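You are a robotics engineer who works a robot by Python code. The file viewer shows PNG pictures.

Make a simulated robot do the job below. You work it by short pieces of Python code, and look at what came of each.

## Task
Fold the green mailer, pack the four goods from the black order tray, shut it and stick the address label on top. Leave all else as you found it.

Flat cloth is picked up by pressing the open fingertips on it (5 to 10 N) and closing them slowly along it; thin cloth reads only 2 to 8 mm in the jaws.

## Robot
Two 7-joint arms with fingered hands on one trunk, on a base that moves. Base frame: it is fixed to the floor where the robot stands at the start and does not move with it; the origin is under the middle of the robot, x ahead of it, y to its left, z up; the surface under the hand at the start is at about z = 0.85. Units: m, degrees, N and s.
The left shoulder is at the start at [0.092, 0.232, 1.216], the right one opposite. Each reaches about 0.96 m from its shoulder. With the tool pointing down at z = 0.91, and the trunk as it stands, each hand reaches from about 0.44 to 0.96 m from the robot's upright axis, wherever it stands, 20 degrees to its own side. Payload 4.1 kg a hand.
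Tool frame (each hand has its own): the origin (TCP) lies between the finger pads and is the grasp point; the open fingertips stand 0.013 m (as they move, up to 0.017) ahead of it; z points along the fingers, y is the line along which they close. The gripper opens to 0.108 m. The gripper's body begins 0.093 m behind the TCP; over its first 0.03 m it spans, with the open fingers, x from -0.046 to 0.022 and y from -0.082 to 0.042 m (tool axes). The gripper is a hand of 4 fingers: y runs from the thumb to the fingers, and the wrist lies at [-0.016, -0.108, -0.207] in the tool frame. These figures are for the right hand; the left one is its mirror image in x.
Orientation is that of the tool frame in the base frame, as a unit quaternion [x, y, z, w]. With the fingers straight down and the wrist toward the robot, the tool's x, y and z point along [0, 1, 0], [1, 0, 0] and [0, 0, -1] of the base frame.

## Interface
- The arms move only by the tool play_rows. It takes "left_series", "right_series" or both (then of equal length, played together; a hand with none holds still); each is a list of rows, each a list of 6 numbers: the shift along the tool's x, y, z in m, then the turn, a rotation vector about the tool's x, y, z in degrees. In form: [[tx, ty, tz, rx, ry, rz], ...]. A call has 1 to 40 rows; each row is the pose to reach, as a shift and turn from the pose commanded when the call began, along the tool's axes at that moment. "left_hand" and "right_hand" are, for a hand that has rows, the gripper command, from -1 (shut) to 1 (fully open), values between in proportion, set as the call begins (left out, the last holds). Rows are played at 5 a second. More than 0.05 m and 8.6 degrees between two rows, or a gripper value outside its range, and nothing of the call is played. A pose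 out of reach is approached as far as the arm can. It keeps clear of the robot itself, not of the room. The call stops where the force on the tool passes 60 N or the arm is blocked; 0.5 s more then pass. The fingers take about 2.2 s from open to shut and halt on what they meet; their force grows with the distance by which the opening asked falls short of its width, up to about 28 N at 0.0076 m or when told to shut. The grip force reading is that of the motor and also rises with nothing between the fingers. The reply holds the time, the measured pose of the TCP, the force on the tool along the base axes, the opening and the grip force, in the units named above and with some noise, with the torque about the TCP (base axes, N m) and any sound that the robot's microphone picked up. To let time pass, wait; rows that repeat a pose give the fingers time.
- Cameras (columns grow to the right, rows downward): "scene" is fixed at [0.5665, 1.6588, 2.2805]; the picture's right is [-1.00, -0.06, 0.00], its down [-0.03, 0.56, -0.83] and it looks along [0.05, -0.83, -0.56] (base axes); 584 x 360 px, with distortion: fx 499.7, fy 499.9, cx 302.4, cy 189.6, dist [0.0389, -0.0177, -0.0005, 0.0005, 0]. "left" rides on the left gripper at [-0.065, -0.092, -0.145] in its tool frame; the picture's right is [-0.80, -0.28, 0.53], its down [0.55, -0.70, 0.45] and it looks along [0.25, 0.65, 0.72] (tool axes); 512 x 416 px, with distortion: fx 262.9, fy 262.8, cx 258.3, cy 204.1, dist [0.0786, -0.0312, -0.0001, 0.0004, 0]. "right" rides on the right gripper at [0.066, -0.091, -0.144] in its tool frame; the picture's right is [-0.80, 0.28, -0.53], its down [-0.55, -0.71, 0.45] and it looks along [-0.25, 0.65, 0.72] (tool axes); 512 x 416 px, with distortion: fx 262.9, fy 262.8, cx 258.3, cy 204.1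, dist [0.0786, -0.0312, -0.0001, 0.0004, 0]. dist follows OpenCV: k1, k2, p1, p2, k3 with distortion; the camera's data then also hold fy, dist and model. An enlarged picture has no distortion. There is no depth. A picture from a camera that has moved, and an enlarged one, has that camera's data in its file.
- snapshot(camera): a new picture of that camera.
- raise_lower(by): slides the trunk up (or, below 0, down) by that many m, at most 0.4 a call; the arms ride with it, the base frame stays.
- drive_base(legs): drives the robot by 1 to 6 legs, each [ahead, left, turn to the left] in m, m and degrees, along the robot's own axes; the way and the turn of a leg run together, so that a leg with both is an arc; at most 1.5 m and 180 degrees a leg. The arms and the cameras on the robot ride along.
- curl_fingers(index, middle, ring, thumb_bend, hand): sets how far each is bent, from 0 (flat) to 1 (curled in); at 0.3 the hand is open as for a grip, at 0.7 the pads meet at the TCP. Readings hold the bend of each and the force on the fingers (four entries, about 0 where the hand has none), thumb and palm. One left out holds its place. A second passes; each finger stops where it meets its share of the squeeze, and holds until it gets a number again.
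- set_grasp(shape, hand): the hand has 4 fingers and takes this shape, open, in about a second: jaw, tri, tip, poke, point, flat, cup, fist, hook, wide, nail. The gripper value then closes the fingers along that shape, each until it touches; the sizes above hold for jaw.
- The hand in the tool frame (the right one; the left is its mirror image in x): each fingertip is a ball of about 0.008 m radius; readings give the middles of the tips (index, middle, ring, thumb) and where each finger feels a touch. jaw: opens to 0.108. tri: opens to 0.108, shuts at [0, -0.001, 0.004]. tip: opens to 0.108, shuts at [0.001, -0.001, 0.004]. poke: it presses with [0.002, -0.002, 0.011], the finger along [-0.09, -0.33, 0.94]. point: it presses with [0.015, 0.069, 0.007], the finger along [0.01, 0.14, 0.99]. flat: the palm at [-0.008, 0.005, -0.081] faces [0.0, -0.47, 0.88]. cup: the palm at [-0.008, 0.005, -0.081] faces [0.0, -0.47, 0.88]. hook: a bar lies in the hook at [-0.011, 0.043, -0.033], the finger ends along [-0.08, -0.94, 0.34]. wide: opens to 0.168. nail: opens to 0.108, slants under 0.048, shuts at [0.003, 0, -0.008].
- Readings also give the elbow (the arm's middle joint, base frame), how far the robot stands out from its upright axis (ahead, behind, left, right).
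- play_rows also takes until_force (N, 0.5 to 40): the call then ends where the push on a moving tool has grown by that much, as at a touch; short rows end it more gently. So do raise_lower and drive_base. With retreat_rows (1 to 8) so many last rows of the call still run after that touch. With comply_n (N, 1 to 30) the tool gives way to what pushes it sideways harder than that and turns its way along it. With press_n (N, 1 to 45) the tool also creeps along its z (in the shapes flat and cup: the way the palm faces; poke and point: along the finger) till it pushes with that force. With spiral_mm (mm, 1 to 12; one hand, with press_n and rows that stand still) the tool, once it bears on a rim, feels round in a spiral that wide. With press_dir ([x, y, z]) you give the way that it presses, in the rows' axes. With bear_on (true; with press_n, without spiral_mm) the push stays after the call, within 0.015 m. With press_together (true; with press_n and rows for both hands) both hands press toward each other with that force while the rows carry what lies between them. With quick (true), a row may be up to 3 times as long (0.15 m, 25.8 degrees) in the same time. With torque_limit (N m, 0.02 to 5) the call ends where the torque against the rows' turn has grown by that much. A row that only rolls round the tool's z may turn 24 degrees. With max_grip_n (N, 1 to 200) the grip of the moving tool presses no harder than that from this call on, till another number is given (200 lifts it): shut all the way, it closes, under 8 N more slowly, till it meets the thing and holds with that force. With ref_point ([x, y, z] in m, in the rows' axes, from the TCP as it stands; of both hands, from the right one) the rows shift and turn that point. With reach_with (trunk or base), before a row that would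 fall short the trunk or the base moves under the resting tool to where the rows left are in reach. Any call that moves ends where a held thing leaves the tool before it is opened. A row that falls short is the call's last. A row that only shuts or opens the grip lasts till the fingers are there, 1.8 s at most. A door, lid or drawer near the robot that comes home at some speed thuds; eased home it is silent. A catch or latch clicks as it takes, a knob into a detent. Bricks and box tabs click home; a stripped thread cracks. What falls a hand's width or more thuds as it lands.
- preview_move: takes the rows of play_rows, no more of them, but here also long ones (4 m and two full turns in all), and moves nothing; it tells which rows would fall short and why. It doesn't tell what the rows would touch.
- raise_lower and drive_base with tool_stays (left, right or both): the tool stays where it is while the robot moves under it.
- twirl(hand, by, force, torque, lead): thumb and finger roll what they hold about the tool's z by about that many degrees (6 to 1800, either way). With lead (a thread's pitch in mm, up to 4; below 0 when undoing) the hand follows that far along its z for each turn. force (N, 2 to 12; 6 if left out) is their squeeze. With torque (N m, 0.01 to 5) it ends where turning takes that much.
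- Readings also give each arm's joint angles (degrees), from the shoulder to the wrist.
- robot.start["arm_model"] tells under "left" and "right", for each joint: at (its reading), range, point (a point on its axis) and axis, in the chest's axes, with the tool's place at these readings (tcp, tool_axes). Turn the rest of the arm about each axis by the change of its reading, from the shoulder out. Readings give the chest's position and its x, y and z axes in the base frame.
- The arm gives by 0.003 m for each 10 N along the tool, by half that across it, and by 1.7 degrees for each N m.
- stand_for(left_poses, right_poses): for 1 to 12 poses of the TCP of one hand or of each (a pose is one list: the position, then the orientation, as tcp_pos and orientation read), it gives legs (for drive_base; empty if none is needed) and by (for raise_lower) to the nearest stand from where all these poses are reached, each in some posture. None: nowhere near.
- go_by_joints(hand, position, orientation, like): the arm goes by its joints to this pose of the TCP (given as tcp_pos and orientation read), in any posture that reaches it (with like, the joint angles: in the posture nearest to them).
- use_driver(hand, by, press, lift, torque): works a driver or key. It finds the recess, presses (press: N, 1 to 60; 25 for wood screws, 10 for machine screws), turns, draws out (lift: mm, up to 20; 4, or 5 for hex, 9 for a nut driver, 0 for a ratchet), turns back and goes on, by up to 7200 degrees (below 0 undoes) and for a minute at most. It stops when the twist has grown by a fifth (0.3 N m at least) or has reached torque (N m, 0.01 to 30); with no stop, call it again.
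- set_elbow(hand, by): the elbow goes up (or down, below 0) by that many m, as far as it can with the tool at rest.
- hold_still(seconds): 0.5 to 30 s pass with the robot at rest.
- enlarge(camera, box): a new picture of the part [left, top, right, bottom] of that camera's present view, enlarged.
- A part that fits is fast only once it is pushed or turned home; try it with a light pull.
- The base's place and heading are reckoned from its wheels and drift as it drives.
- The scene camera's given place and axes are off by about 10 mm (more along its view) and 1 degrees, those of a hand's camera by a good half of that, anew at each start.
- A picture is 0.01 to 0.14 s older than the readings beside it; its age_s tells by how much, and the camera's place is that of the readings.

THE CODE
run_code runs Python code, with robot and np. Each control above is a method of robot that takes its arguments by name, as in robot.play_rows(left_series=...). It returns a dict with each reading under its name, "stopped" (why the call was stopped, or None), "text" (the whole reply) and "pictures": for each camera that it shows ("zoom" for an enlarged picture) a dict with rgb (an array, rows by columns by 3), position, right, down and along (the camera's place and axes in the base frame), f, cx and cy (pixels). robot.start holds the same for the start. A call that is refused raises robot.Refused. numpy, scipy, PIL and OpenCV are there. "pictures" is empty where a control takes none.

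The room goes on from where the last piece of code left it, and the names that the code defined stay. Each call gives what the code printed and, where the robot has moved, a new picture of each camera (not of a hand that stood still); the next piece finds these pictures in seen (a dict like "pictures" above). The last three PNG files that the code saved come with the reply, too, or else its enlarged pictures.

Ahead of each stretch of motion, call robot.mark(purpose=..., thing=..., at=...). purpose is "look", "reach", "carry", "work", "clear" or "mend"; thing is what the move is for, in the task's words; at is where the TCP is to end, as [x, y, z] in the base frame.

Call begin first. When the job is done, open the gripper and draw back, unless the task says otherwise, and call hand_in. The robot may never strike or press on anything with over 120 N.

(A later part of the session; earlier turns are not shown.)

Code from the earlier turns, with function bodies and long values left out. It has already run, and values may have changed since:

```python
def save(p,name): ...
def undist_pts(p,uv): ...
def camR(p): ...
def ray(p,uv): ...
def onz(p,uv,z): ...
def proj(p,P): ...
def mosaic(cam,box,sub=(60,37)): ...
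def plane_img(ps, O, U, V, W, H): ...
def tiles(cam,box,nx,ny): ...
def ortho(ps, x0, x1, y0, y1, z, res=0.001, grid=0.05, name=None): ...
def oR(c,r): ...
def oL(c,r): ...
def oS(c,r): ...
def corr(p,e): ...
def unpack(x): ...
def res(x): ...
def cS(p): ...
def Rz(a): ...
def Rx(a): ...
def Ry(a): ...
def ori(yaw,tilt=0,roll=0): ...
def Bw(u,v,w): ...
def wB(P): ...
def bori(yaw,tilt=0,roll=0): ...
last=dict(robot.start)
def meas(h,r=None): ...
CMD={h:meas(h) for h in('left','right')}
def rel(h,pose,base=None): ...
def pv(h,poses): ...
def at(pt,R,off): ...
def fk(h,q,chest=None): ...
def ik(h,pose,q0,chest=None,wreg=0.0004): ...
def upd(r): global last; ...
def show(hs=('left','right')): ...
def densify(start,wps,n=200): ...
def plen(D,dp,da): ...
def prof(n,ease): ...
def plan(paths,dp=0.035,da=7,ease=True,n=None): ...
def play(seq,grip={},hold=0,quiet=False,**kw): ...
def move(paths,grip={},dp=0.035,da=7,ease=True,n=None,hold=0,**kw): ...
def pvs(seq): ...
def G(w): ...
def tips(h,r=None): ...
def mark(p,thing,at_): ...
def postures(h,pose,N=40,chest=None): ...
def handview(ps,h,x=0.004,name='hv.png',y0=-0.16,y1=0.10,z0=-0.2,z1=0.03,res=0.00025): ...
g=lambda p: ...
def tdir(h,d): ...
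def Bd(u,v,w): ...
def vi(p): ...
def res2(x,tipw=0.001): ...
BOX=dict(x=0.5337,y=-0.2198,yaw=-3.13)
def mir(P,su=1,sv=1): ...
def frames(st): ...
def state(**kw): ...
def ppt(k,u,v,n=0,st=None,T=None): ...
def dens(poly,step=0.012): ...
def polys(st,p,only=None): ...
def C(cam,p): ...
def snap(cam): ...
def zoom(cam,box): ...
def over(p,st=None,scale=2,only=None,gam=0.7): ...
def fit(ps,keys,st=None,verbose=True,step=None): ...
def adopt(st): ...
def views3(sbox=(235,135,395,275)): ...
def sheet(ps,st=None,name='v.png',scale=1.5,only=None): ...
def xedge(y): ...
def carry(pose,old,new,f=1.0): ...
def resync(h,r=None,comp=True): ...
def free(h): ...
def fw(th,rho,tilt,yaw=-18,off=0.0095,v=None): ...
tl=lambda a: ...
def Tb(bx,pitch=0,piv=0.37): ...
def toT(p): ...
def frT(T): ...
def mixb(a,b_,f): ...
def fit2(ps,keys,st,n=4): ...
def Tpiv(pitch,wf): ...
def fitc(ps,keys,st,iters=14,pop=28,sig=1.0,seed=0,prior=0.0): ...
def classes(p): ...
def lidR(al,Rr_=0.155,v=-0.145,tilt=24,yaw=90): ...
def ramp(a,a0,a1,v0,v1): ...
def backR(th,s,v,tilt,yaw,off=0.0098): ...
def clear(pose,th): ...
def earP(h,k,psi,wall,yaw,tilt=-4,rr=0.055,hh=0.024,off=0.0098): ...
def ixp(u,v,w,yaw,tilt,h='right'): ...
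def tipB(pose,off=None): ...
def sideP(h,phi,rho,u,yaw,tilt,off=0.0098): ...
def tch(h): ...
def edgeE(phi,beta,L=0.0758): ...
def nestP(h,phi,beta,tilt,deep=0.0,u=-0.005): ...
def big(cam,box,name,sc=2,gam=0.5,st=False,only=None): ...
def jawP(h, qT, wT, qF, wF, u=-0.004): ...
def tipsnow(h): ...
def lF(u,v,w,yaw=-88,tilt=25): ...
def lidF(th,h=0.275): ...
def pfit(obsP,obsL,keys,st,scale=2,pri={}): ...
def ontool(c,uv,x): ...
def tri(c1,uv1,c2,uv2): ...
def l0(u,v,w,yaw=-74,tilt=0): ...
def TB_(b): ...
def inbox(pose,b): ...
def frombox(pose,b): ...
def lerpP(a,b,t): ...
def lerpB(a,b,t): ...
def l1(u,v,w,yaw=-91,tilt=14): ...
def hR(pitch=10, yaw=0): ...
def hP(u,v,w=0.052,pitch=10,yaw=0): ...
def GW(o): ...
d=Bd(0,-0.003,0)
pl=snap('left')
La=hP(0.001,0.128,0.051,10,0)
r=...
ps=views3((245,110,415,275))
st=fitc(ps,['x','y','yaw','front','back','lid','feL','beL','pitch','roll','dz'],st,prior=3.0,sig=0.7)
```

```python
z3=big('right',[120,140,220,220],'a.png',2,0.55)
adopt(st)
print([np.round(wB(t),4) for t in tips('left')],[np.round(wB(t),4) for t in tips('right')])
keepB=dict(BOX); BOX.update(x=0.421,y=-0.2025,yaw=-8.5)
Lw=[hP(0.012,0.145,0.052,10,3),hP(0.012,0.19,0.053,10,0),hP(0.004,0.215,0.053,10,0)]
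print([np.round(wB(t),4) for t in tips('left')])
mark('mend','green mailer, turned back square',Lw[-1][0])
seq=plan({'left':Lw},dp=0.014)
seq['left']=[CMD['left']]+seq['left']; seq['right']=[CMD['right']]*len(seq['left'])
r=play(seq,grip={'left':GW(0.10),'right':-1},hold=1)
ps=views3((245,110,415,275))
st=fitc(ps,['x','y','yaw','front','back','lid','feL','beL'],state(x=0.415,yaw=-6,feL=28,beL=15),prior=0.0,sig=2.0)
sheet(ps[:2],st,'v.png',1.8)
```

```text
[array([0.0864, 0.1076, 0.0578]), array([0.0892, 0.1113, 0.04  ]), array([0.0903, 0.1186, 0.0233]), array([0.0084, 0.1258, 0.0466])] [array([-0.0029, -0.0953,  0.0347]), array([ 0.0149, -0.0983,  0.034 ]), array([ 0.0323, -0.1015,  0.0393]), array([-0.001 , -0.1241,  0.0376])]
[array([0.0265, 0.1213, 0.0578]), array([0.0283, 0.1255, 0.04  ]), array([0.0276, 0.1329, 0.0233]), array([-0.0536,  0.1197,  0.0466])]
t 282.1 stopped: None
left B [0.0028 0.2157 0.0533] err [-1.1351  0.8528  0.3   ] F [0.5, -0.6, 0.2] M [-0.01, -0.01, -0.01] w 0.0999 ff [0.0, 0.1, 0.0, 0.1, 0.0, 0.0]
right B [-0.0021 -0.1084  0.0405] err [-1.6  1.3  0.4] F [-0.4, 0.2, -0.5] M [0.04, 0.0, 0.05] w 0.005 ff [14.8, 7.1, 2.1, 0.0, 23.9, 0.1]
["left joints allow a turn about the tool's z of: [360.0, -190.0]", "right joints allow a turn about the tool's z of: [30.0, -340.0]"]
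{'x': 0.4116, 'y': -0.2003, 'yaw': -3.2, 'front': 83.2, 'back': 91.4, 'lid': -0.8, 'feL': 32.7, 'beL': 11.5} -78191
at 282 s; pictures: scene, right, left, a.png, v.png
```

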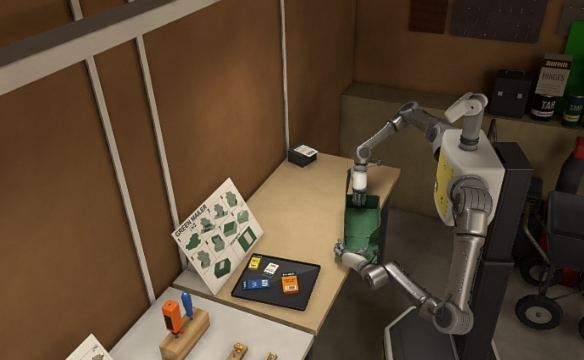

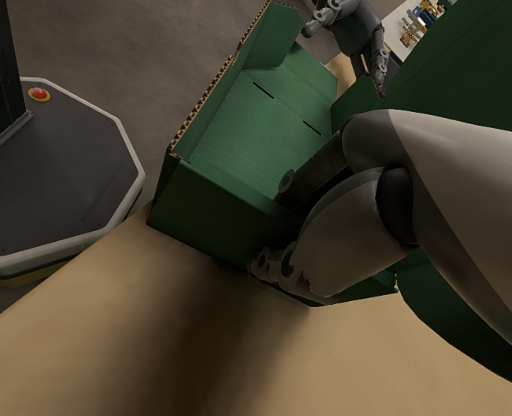

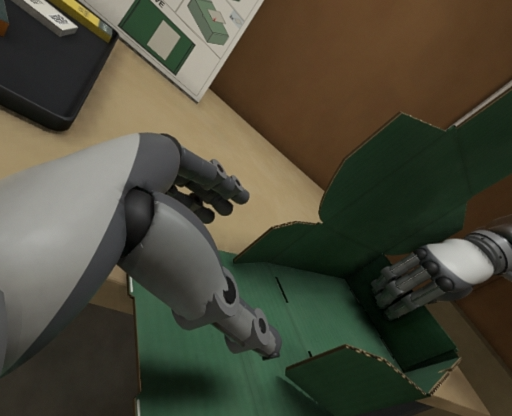

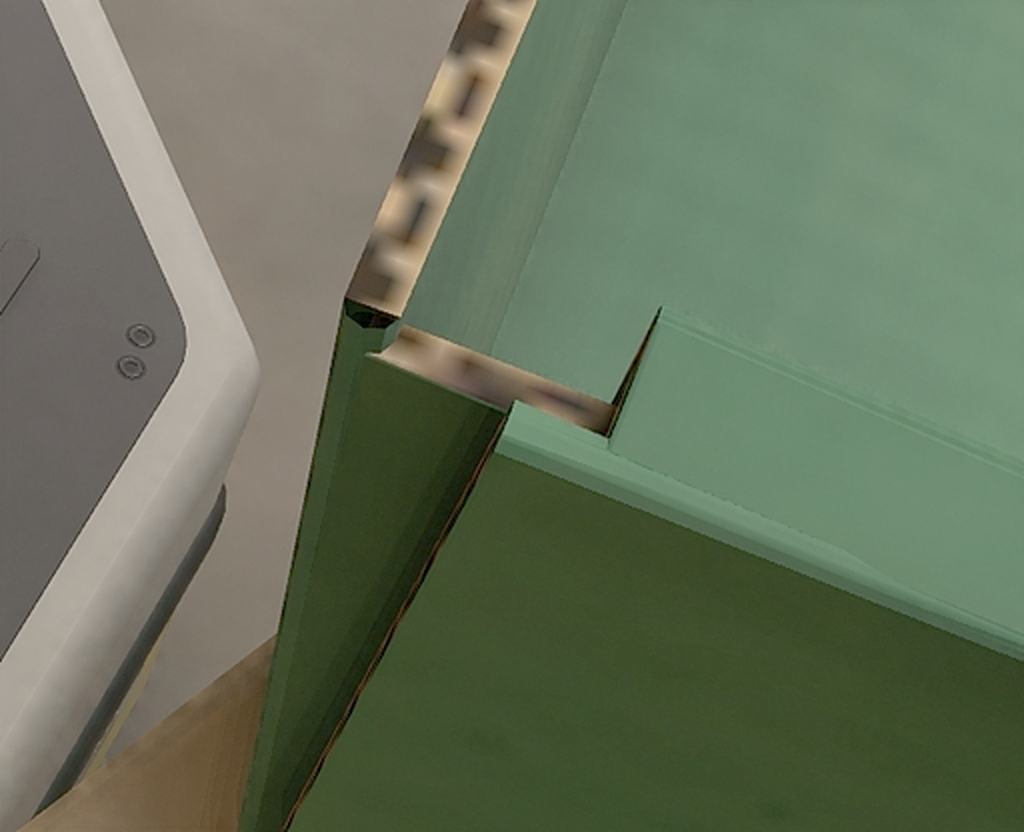

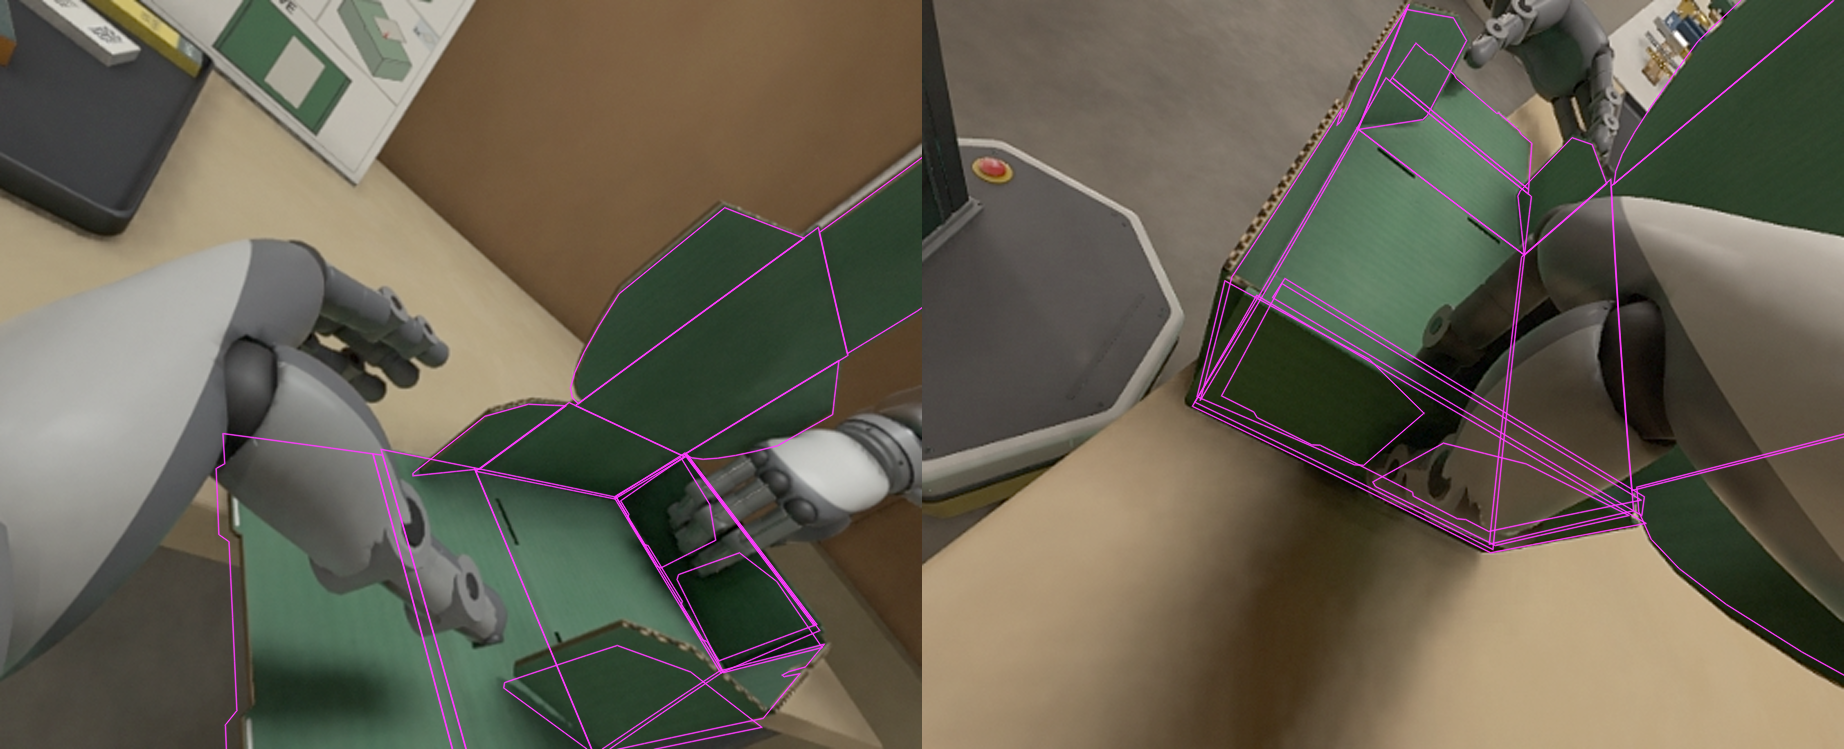

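```python
adopt(st); d=Bd(0,-0.003,0); BOX['x']+=d[0]; BOX['y']+=d[1]
resync('right',comp=False); pR0=CMD['right']; pRd=(pR0[0]+np.array([0,0,-0.013]),pR0[1])
L1=hP(0.005,0.19,0.051); L2=hP(0.005,0.160,0.051)
mark('reach','left ears of the green mailer',L2[0])
seq=plan({'left':[L1,L2]},n=7); seq['right']=[lerpP(pR0,pRd,min(1,(i+1)/4)) for i in range(7)]
r=play(seq,grip={'left':GW(0.15)})
print([np.round(wB(t),4) for t in tips('left')],tch('left'))
if not r['stopped'] and np.linalg.norm(r['left_force'])<3:
    L3=hP(0.001,0.160,0.051); L4=hP(-0.001,0.148,0.051)
    mark('work','left ears of the green mailer',L4[0])
    r=play({'left':[lerpP(L2,L3,t) for t in (0.25,0.5,0.75,1)]+[lerpP(L3,L4,t) for t in np.linspace(0.125,1,8)]},grip={'left':GW(0.052)})
    print([np.round(wB(t),4) for t in tips('left')],tch('left'))
show(['right'])
ps=views3((245,110,415,275))
st=fitc(ps,['x','y','yaw','front','back','lid'],state(feL=55,beL=55),prior=0.0,sig=1.0)
sheet(ps[:2],st,'v.png',1.8)
print([np.round(wB(t),4) for t in tipsnow('left')])
```

```text
t 284.7 stopped: None
left B [0.005  0.1602 0.0497] err [-0.0028  0.249  -1.3   ] F [-0.3, 0.7, 0.7] M [-0.01, 0.05, -0.01] w 0.15 ff [0.0, 0.0, 0.1, 0.0, 0.0, 0.0]
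right B [-0.0014 -0.1062  0.0386] err [ 1.2  0.1 11.1] F [-0.7, -2.8, 23.9] M [-0.06, -0.02, 0.04] w 0.0051 ff [17.7, 7.8, 2.3, 0.0, 30.4, 0.1]
["left joints allow a turn about the tool's z of: [360.0, -130.0]", "right joints allow a turn about the tool's z of: [30.0, -350.0]"]
[array([0.087 , 0.1705, 0.0598]), array([0.0879, 0.1716, 0.0417]), array([0.0884, 0.1784, 0.0251]), array([-0.0768,  0.1735,  0.0413])] None
t 287.6 stopped: None
left B [-0.0018  0.1468  0.0501] err [-0.8402 -1.1058 -0.9   ] F [0.7, 1.4, 0.4] M [-0.01, 0.0, 0.06] w 0.1246 ff [0.0, 1.0, 0.0, 0.0, 0.1, 0.0]
["left joints allow a turn about the tool's z of: [360.0, -130.0]"]
[array([0.0698, 0.1488, 0.0586]), array([0.0688, 0.1499, 0.0404]), array([0.0679, 0.1545, 0.0237]), array([-0.0596,  0.1461,  0.0426])] [None, [0.0083, 0.0649, 0.0018], None, None]
right B [-0.0014 -0.1062  0.0385] err [ 1.2  0.1 11. ] F [0.4, -3.0, 24.4] M [-0.06, 0.02, 0.01] w 0.005 ff [17.7, 7.6, 2.1, 0.0, 30.3, 0.1]
{'x': 0.4188, 'y': -0.2008, 'yaw': -6.2, 'front': 82.9, 'back': 90.1, 'lid': 2.5} -86044
[array([0.0702, 0.1505, 0.0605]), array([0.0682, 0.1514, 0.0415]), array([0.0659, 0.1563, 0.0235]), array([-0.0598,  0.1482,  0.0435])]
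at 290 s; pictures: scene, left, v.png
```

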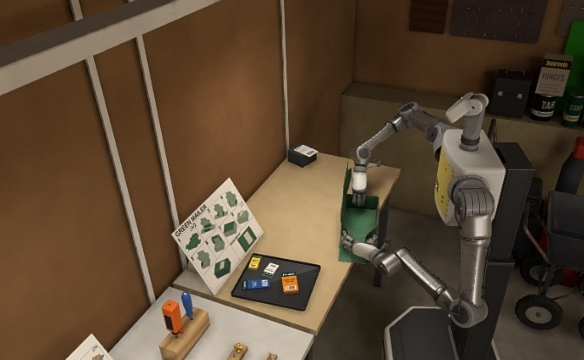

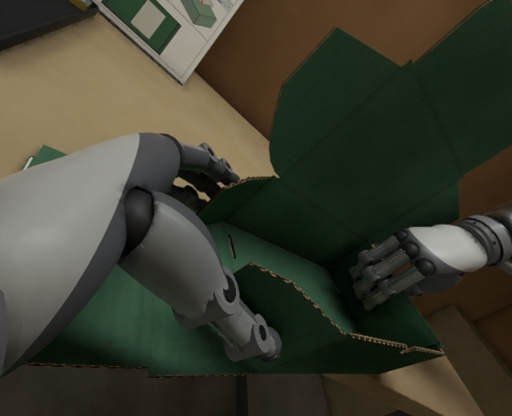

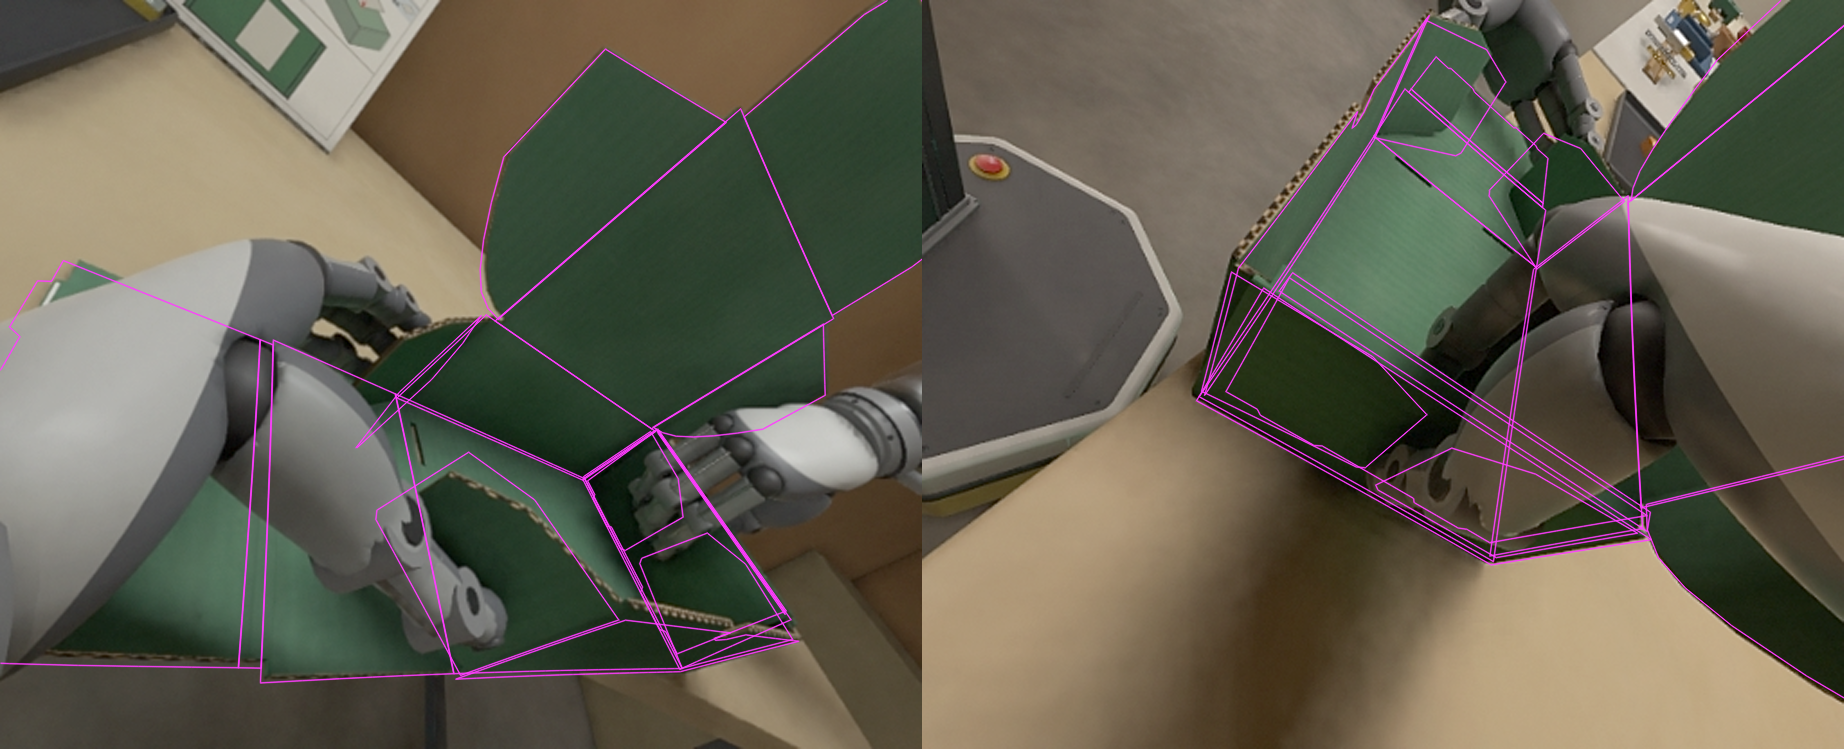

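```python
adopt(st); d=Bd(0,-0.003,0); BOX['x']+=d[0]; BOX['y']+=d[1]
print(last['left_bend']); show(['left'])
r=upd(robot.curl_fingers(index=0.48,middle=0.48,ring=0.48,thumb_bend=0.48,hand='left'))
print(r['left_fingertips'],r['left_bend'],r['left_finger forces'],r['stopped'])
print([np.round(wB(t),4) for t in tips('left')])
ps=views3((245,110,415,275))
st=fitc(ps,['x','y','yaw','front','back','lid'],state(feL=65,beL=65),prior=0.0,sig=1.0)
sheet(ps[:2],st,'v.png',1.8)
```

```text
[0.26, 0.26, 0.26, 0.33]
left B [-0.0165  0.1462  0.0501] err [-0.8402 -1.1058 -0.9   ] F [0.7, 1.4, 0.4] M [-0.01, 0.0, 0.06] w 0.1246 ff [0.0, 1.0, 0.0, 0.0, 0.1, 0.0]
[[-0.0092, 0.0334, 0.0026], [0.0104, 0.0371, 0.0043], [0.0268, 0.0373, 0.0008], [0.0024, -0.0305, 0.0022]] [0.51, 0.48, 0.48, 0.52] [1.1, 0.1, 0.0, 0.0, 0.6, 0.0] None
[array([0.0169, 0.1439, 0.0588]), array([0.0205, 0.1458, 0.0392]), array([0.0204, 0.1522, 0.0237]), array([-0.0471,  0.1431,  0.0474])]
{'x': 0.419, 'y': -0.2005, 'yaw': -6.2, 'front': 82.8, 'back': 91.2, 'lid': 1.1} -84995
at 293 s; pictures: scene, left, v.png
```

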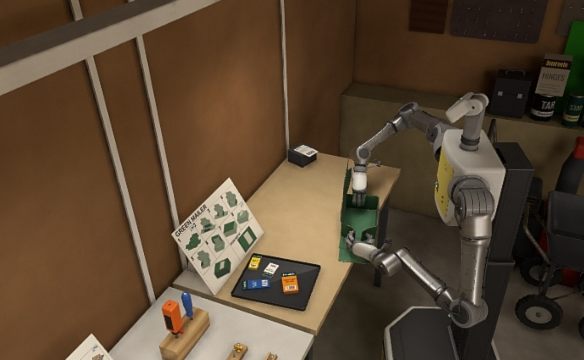

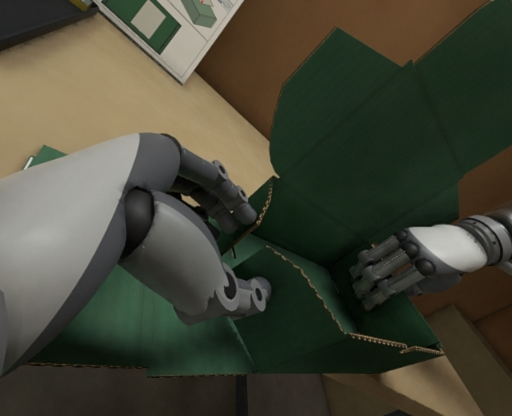

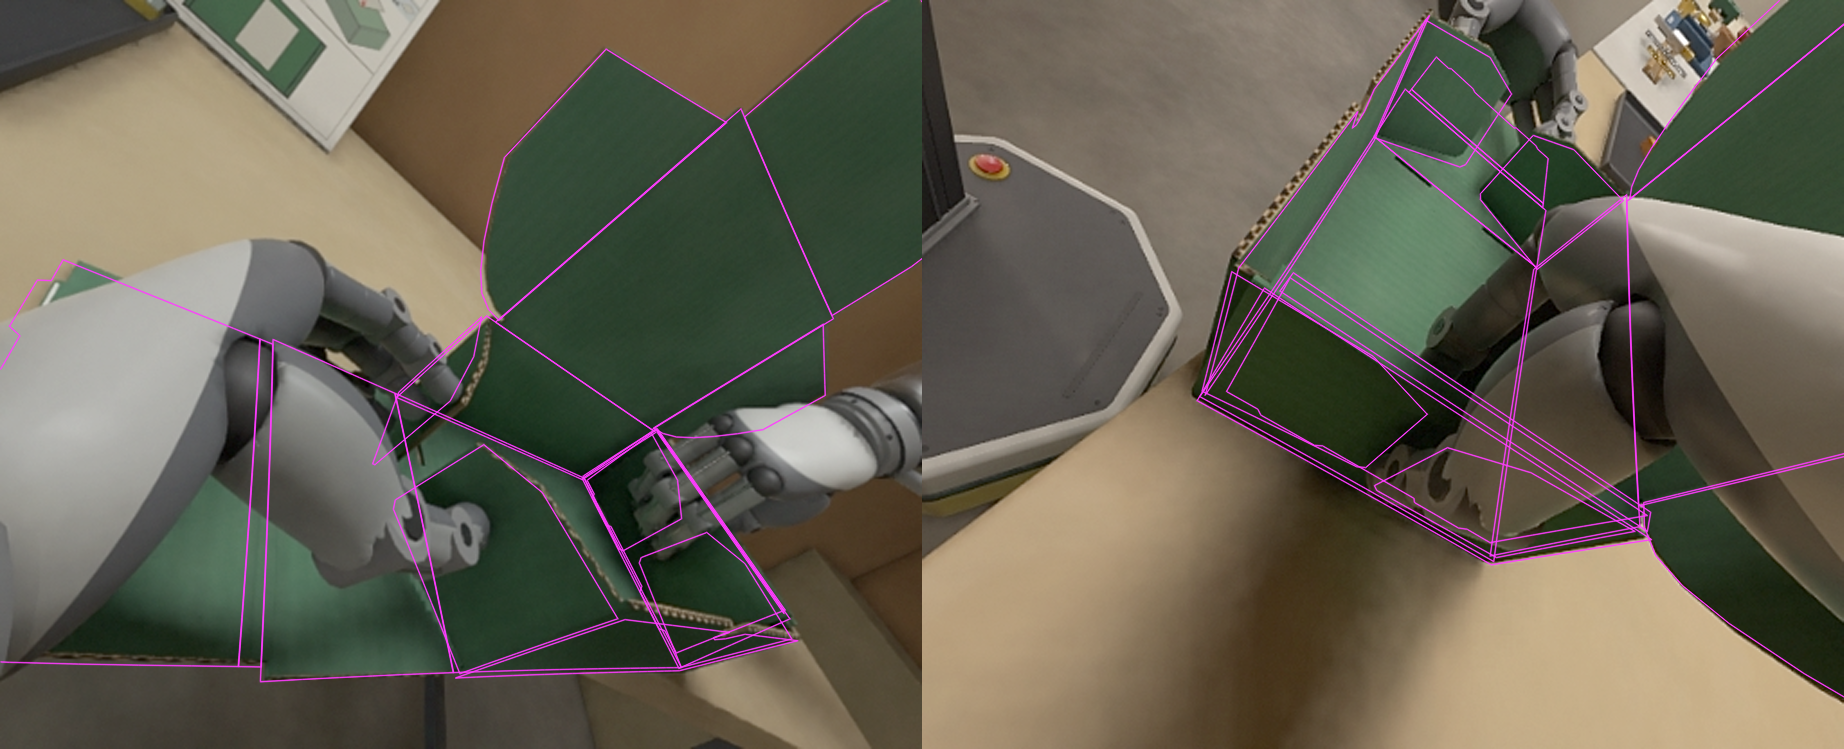

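```python
resync('left',comp=False)
A=[hP(-0.007,0.135,0.049),hP(-0.005,0.115,0.049),hP(-0.003,0.080,0.049)]
mark('work','left ears of the green mailer',A[-1][0])
r=move({'left':A},dp=0.012)
print([np.round(wB(t),4) for t in tips('left')],tch('left'))
ps=[snap('left'),snap('right')]
sheet(ps,state(feL=135,beL=138,front=83,back=91),'v.png',1.8)
show(['right'])
```

```text
t 295.2 stopped: None
left B [-0.0027  0.0817  0.0502] err [0.4565 1.6864 1.2   ] F [-0.8, 1.5, 0.3] M [0.02, -0.01, 0.02] w 0.0673 ff [0.1, 1.5, 0.1, 0.0, 0.7, 0.1]
["left joints allow a turn about the tool's z of: [360.0, -100.0]"]
[array([0.0328, 0.0766, 0.0581]), array([0.0339, 0.0782, 0.0401]), array([0.0345, 0.0859, 0.0237]), array([-0.049 ,  0.0795,  0.0445])] [None, [0.0093, 0.058, -0.0033], None, [0.0015, -0.0494, 0.0115]]
right B [-0.003  -0.1064  0.0384] err [ 1.1  0.2 10.9] F [0.0, -2.2, 23.7] M [-0.06, 0.01, 0.02] w 0.005 ff [17.9, 7.9, 2.1, 0.1, 30.1, 0.1]
at 295 s; pictures: scene, left, v.png
```

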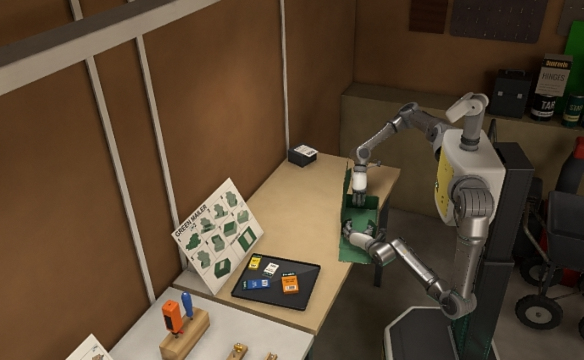

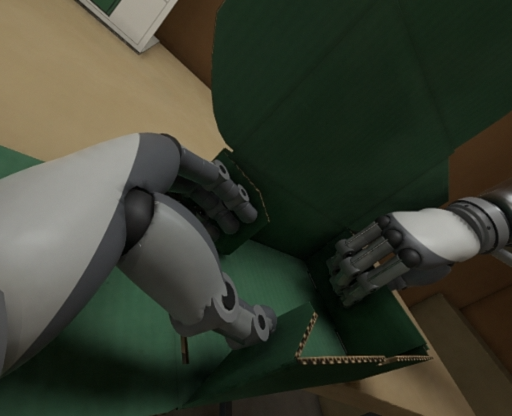

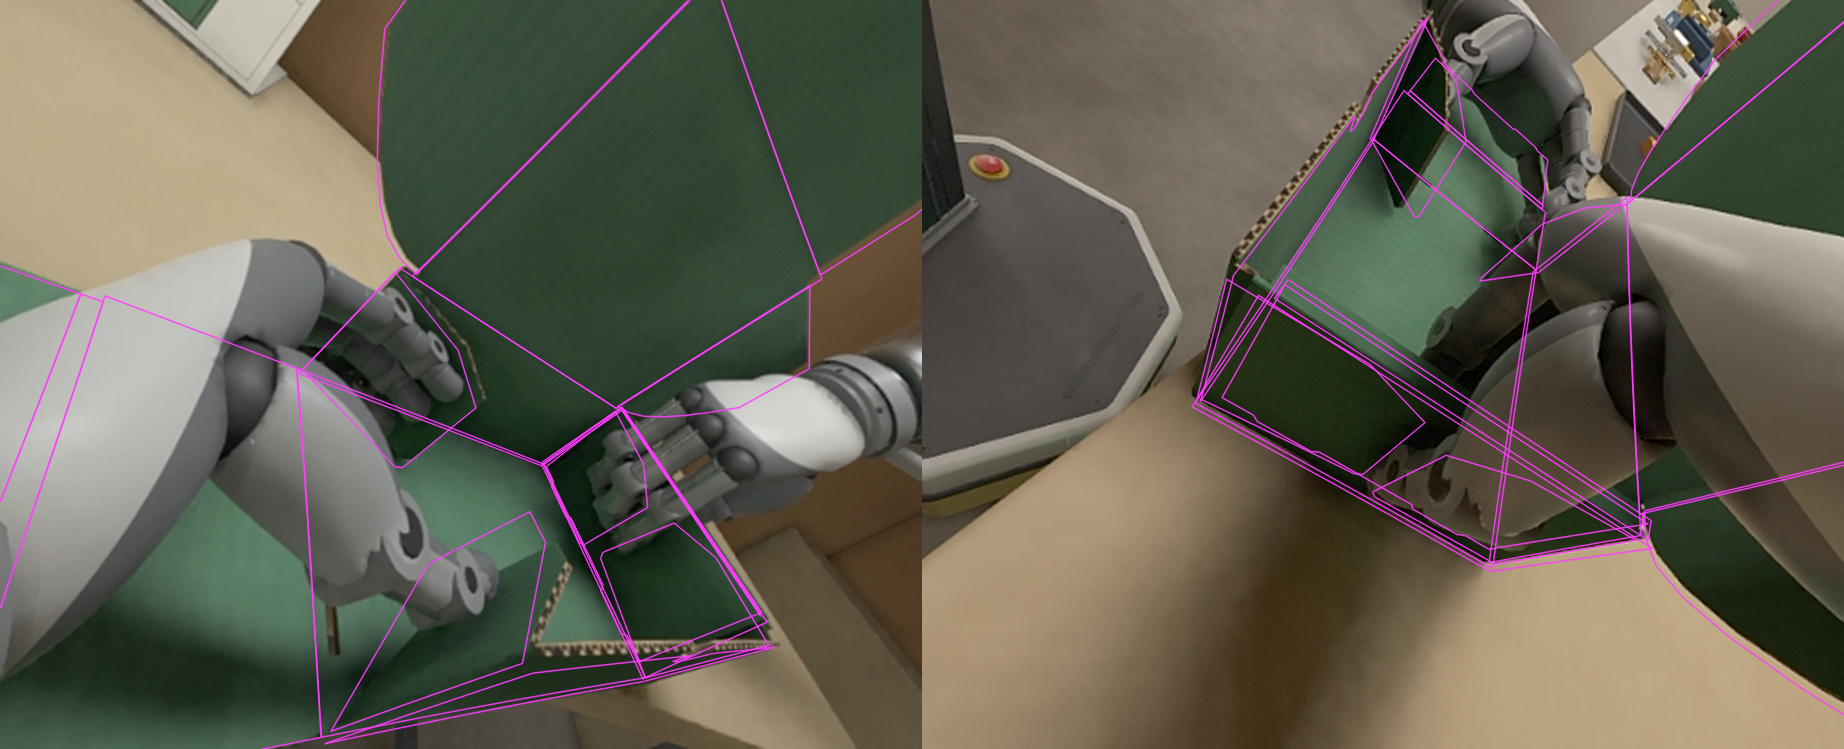

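```python
mark('reach','front and back walls of the green mailer',hP(-0.003,0.10,0.05)[0])
r=move({'left':[hP(-0.003,0.135,0.05)]},dp=0.02)
if r['stopped']: r=move({'left':[hP(-0.003,0.135,0.05)]},dp=0.02)
r=play({'left':[hP(-0.003,v,0.05) for v in (0.139,0.139,0.136,0.131,0.126,0.121,0.117,0.114)]},grip={'left':1})
print(last['left_shape'],[np.round(wB(t),4) for t in tips('left')],tch('left'))
ps=views3((245,110,415,275))
st=fitc(ps,['x','y','yaw','front','back','lid'],state(feL=72,beL=72,front=83,back=91),prior=0.0,sig=1.0)
sheet(ps[:2],st,'v.png',1.8)
z=big('right',[255,0,395,115],'a.png',2,0.5)
```

```text
t 296.7 stopped: stopped in row 5 (left hand): the held thing left the tool; the commanded pose is now the measured one
left B [-0.0026  0.124   0.0499] err [0. 0. 0.] F [1.4, -0.1, -0.3] M [-0.03, -0.01, -0.02] w 0.0621 ff [0.3, 0.0, 0.1, 0.1, 0.3, 0.1]
["left joints allow a turn about the tool's z of: [360.0, -130.0]", 'stopped in row 5 (left hand): the held thing left the tool; the commanded pose is now the measured one']
t 298.1 stopped: None
left B [-0.0039  0.1354  0.0502] err [-0.8813  0.5079  0.2   ] F [0.7, 0.6, 1.0] M [0.0, -0.03, 0.03] w 0.062 ff [0.1, 0.1, 0.0, 0.0, 0.0, 0.1]
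["left joints allow a turn about the tool's z of: [360.0, -130.0]"]
t 300.4 stopped: None
left B [-0.0047  0.1142  0.0492] err [-1.7142  0.3851 -0.8   ] F [-0.2, -0.4, -0.4] M [0.01, 0.0, -0.02] w 0.1678 ff [0.1, 0.0, 0.0, 0.0, 0.0, 0.0]
["left joints allow a turn about the tool's z of: [360.0, -130.0]"]
wide [array([0.0861, 0.1317, 0.0618]), array([0.0879, 0.1347, 0.0437]), array([0.0873, 0.1421, 0.0259]), array([-0.0951,  0.1325,  0.0424])] None
{'x': 0.4185, 'y': -0.2015, 'yaw': -6.0, 'front': 84.0, 'back': 90.6, 'lid': 0.8} -103458
at 300 s; pictures: scene, left, v.png, a.png
```

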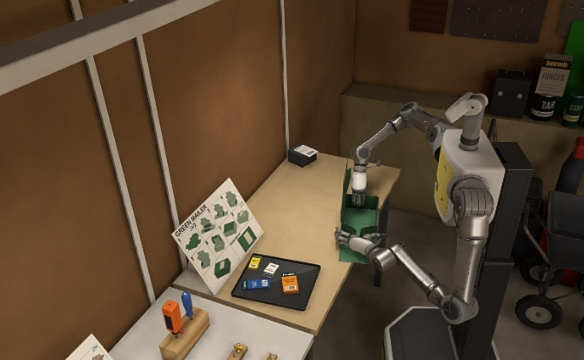

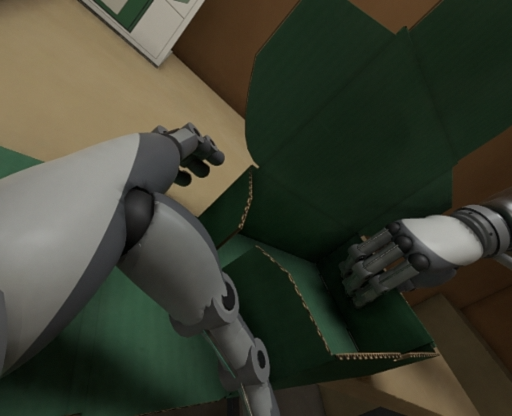

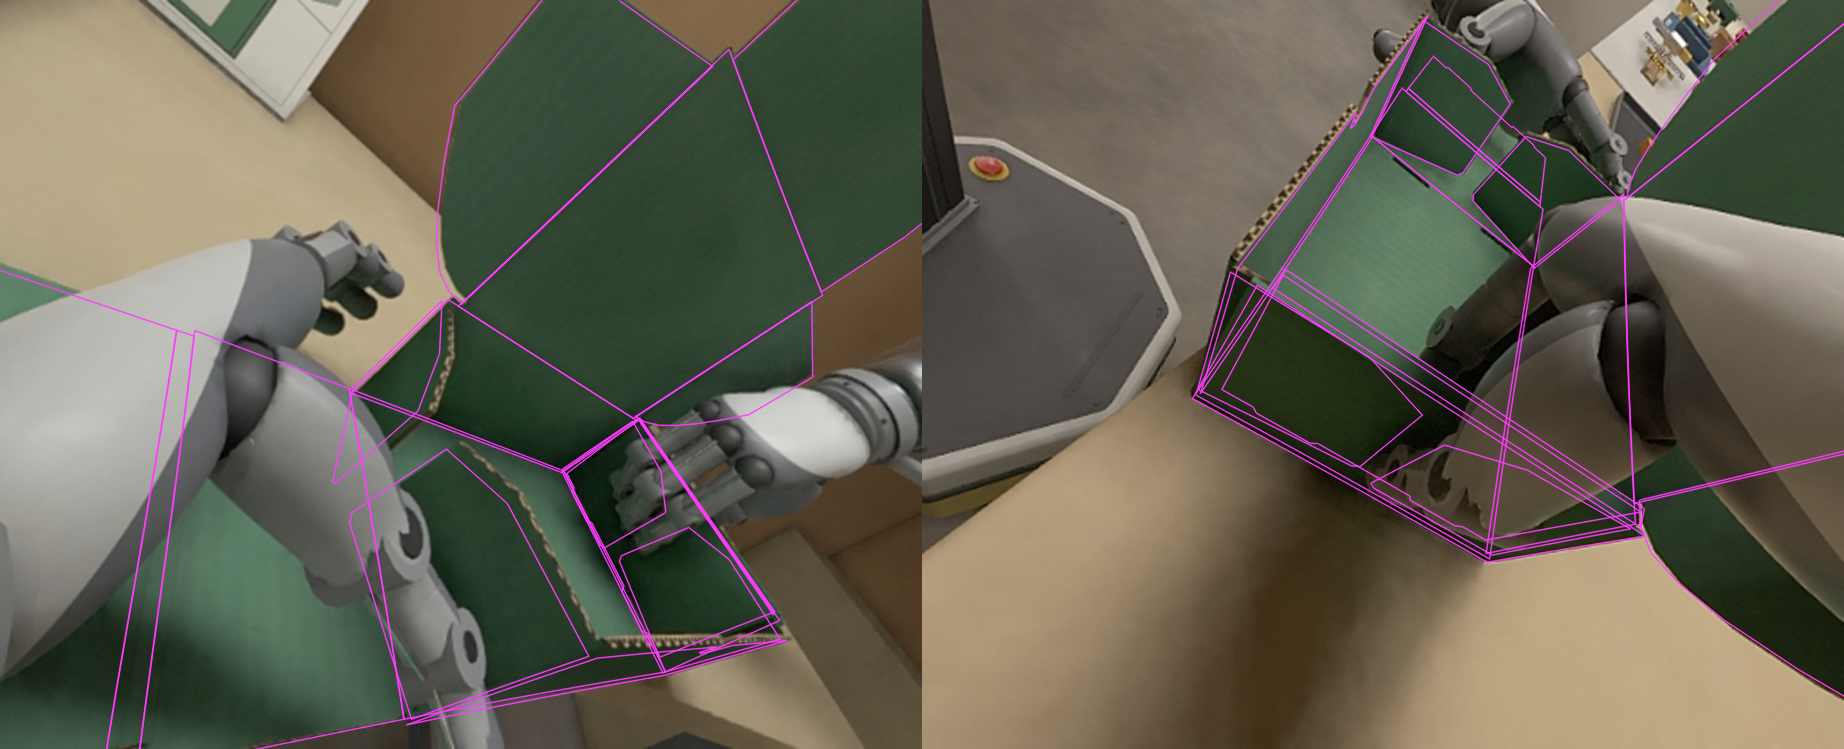

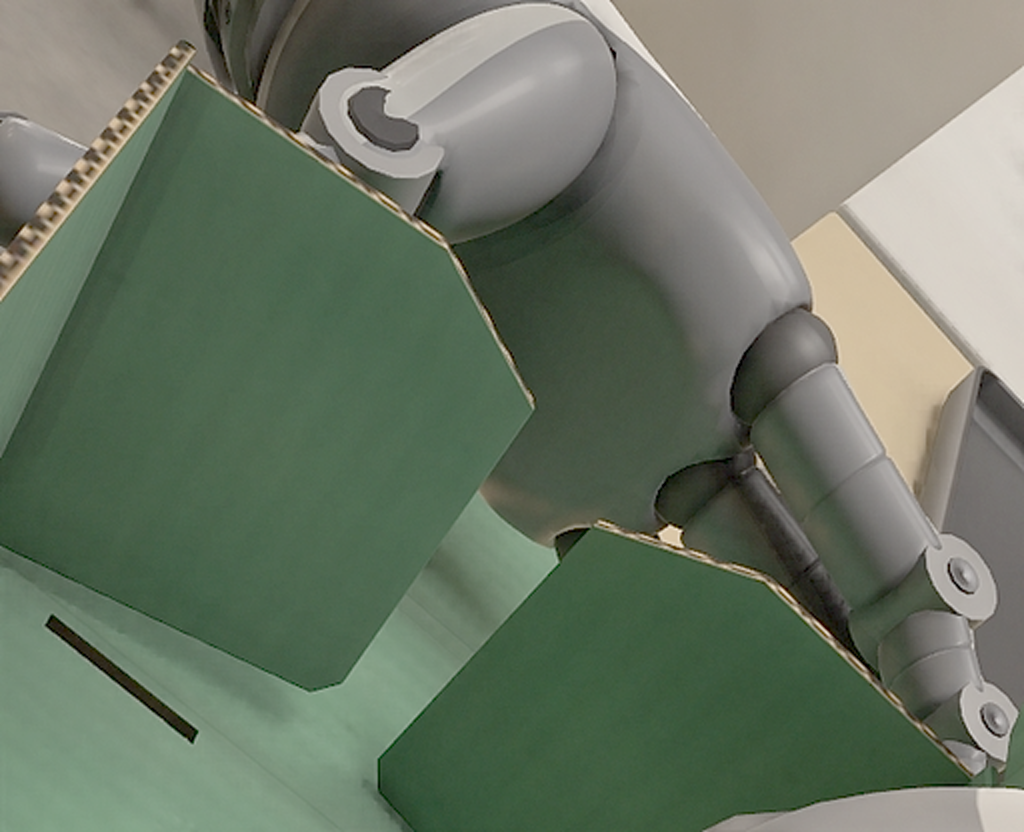

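```python
resync('left',comp=False)
Lc=hP(-0.003,0.080,0.049)
mark('reach','front and back walls of the green mailer',Lc[0])
r=move({'left':[Lc]},n=7,until_force=3)
print([np.round(wB(t),4) for t in tips('left')],tch('left'))
sheet([snap('left'),snap('right')],False,'v.png',1.8)
```

```text
t 302.1 stopped: stopped in row 6 (left hand): the force on the tool changed by as much as was asked; the commanded pose now lies on the row's line, as far along as the tool got
left B [-0.0045  0.0942  0.0492] err [0. 0. 0.] F [-0.7, 1.2, -0.3] M [-0.02, 0.0, -0.06] w 0.1681 ff [0.1, 0.1, 0.0, 0.0, 1.5, 0.0]
["left joints allow a turn about the tool's z of: [360.0, -130.0]", "stopped in row 6 (left hand): the force on the tool changed by as much as was asked; the commanded pose now lies on the row's line, as far along as the tool got"]
[array([0.0866, 0.1106, 0.0617]), array([0.0884, 0.1135, 0.0437]), array([0.0879, 0.1209, 0.0259]), array([-0.0953,  0.1134,  0.0412])] [None, None, None, [0.0071, -0.0763, -0.0176]]
at 302 s; pictures: scene, left, v.png
```

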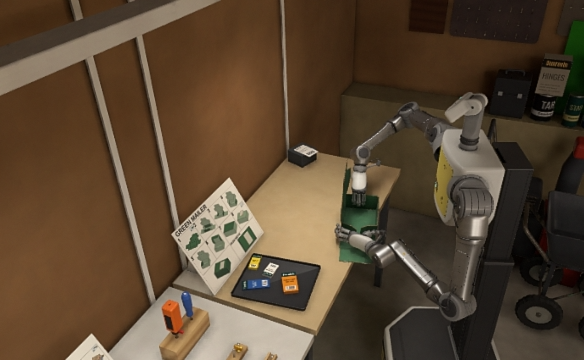

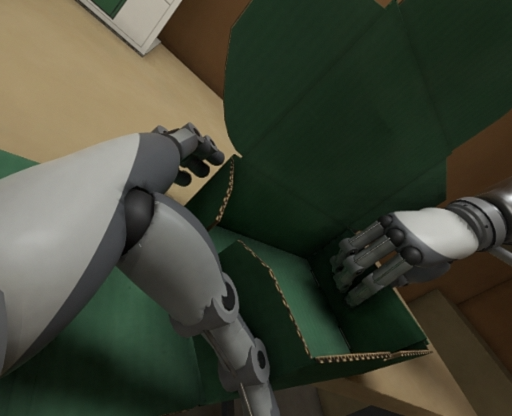

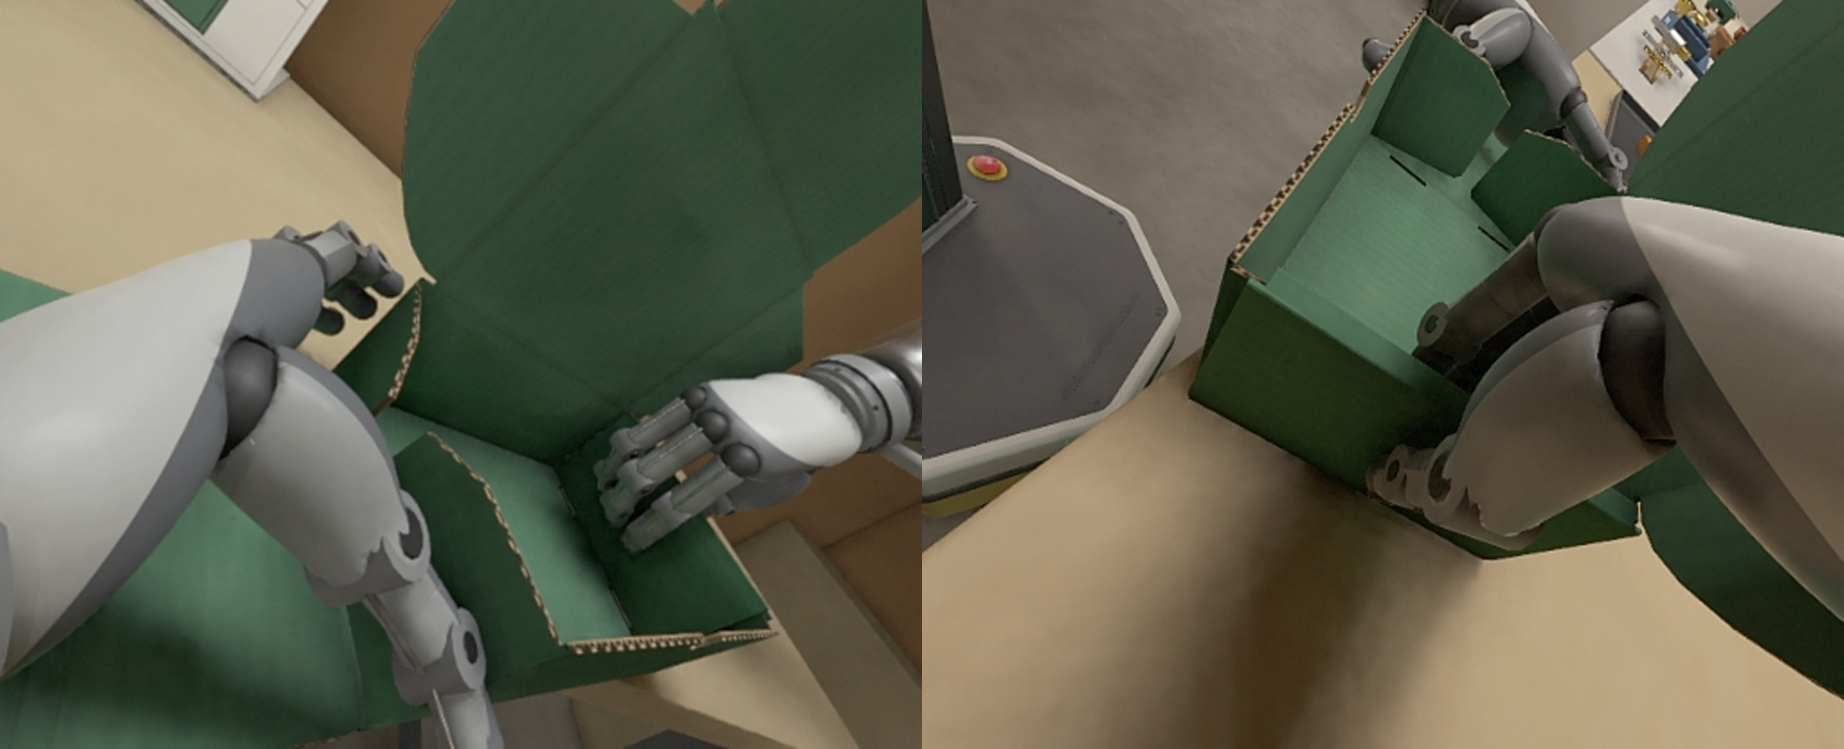

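```python
pv_=Bw(-0.081,0.112,0.043); Rr=Rz(-3)
Ld=(pv_+Rr@(CMD['left'][0]-pv_)+Bd(-0.001,-0.001,0),Rr@CMD['left'][1])
print(last['right_fingertips'],last['right_finger forces'])
pRn=(meas('right')[0]+np.array([0,0,0.0005]),CMD['right'][1])
mark('work','front and back walls of the green mailer',Ld[0])
seq={'left':[lerpP(CMD['left'],Ld,t) for t in (0.5,1,1)],'right':[lerpP(CMD['right'],pRn,t) for t in (0.4,0.8,1)]}
r=play(seq,grip={'left':-1},max_grip_n=9)
if not r['stopped']:
    r=play({'left':[Ld]*6,'right':[pRn]*6},grip={'right':G(0.010)})
print([np.round(wB(t),4) for t in tips('left')],tch('left'))
ps=views3((245,110,415,275))
st=fitc(ps,['x','y','yaw','front','back','lid'],state(feL=76,beL=76,front=87,back=91),prior=0.0,sig=1.0)
sheet(ps[:2],st,'v.png',1.8)
z3=big('right',[150,115,250,195],'c.png',2,0.55)
```

```text
[[0.011, 0.006, 0.0036], [-0.0097, 0.0066, 0.0026], [-0.0283, 0.0078, -0.0007], [0.0008, -0.013, 0.0026]] [17.5, 6.4, 2.1, 0.2, 26.9, 0.0]
t 303.4 stopped: None
left B [-0.0048  0.0894  0.0495] err [ 1.7617 -0.0689  0.3   ] F [0.6, 1.2, -0.3] M [-0.01, 0.01, -0.03] w 0.1515 ff [0.0, 1.1, 0.2, 0.0, 1.6, 0.0]
right B [-0.0002 -0.1098  0.0489] err [ 1.8 -1.3  9.6] F [0.5, -2.0, -0.4] M [0.01, -0.02, 0.07] w 0.0061 ff [4.0, 1.7, 1.4, 0.1, 8.9, 0.0]
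["left joints allow a turn about the tool's z of: [360.0, -130.0]", "right joints allow a turn about the tool's z of: [30.0, -340.0]"]
t 305.1 stopped: None
left B [-0.0048  0.0895  0.0495] err [1.7617 0.1311 0.3   ] F [-0.9, 1.6, -0.1] M [0.02, 0.0, -0.08] w 0.1493 ff [0.0, 2.3, 0.1, 0.1, 2.7, 0.0]
right B [-0.0002 -0.1098  0.0489] err [ 1.8 -1.3  9.6] F [0.3, -1.1, -0.8] M [0.03, -0.06, 0.01] w 0.0122 ff [0.5, 0.5, 0.1, 0.1, 3.0, 0.0]
["left joints allow a turn about the tool's z of: [360.0, -130.0]", "right joints allow a turn about the tool's z of: [30.0, -340.0]"]
[array([0.0761, 0.0948, 0.06  ]), array([0.073 , 0.0938, 0.0412]), array([0.0746, 0.1002, 0.0235]), array([-0.0847,  0.1069,  0.0419])] [None, [0.0094, 0.0721, -0.0057], None, [0.0083, -0.0747, -0.0059]]
{'x': 0.4148, 'y': -0.2012, 'yaw': 0.2, 'front': 90.9, 'back': 96.8, 'lid': -5.2} -100546
at 305 s; pictures: scene, right, left, v.png, c.png
```

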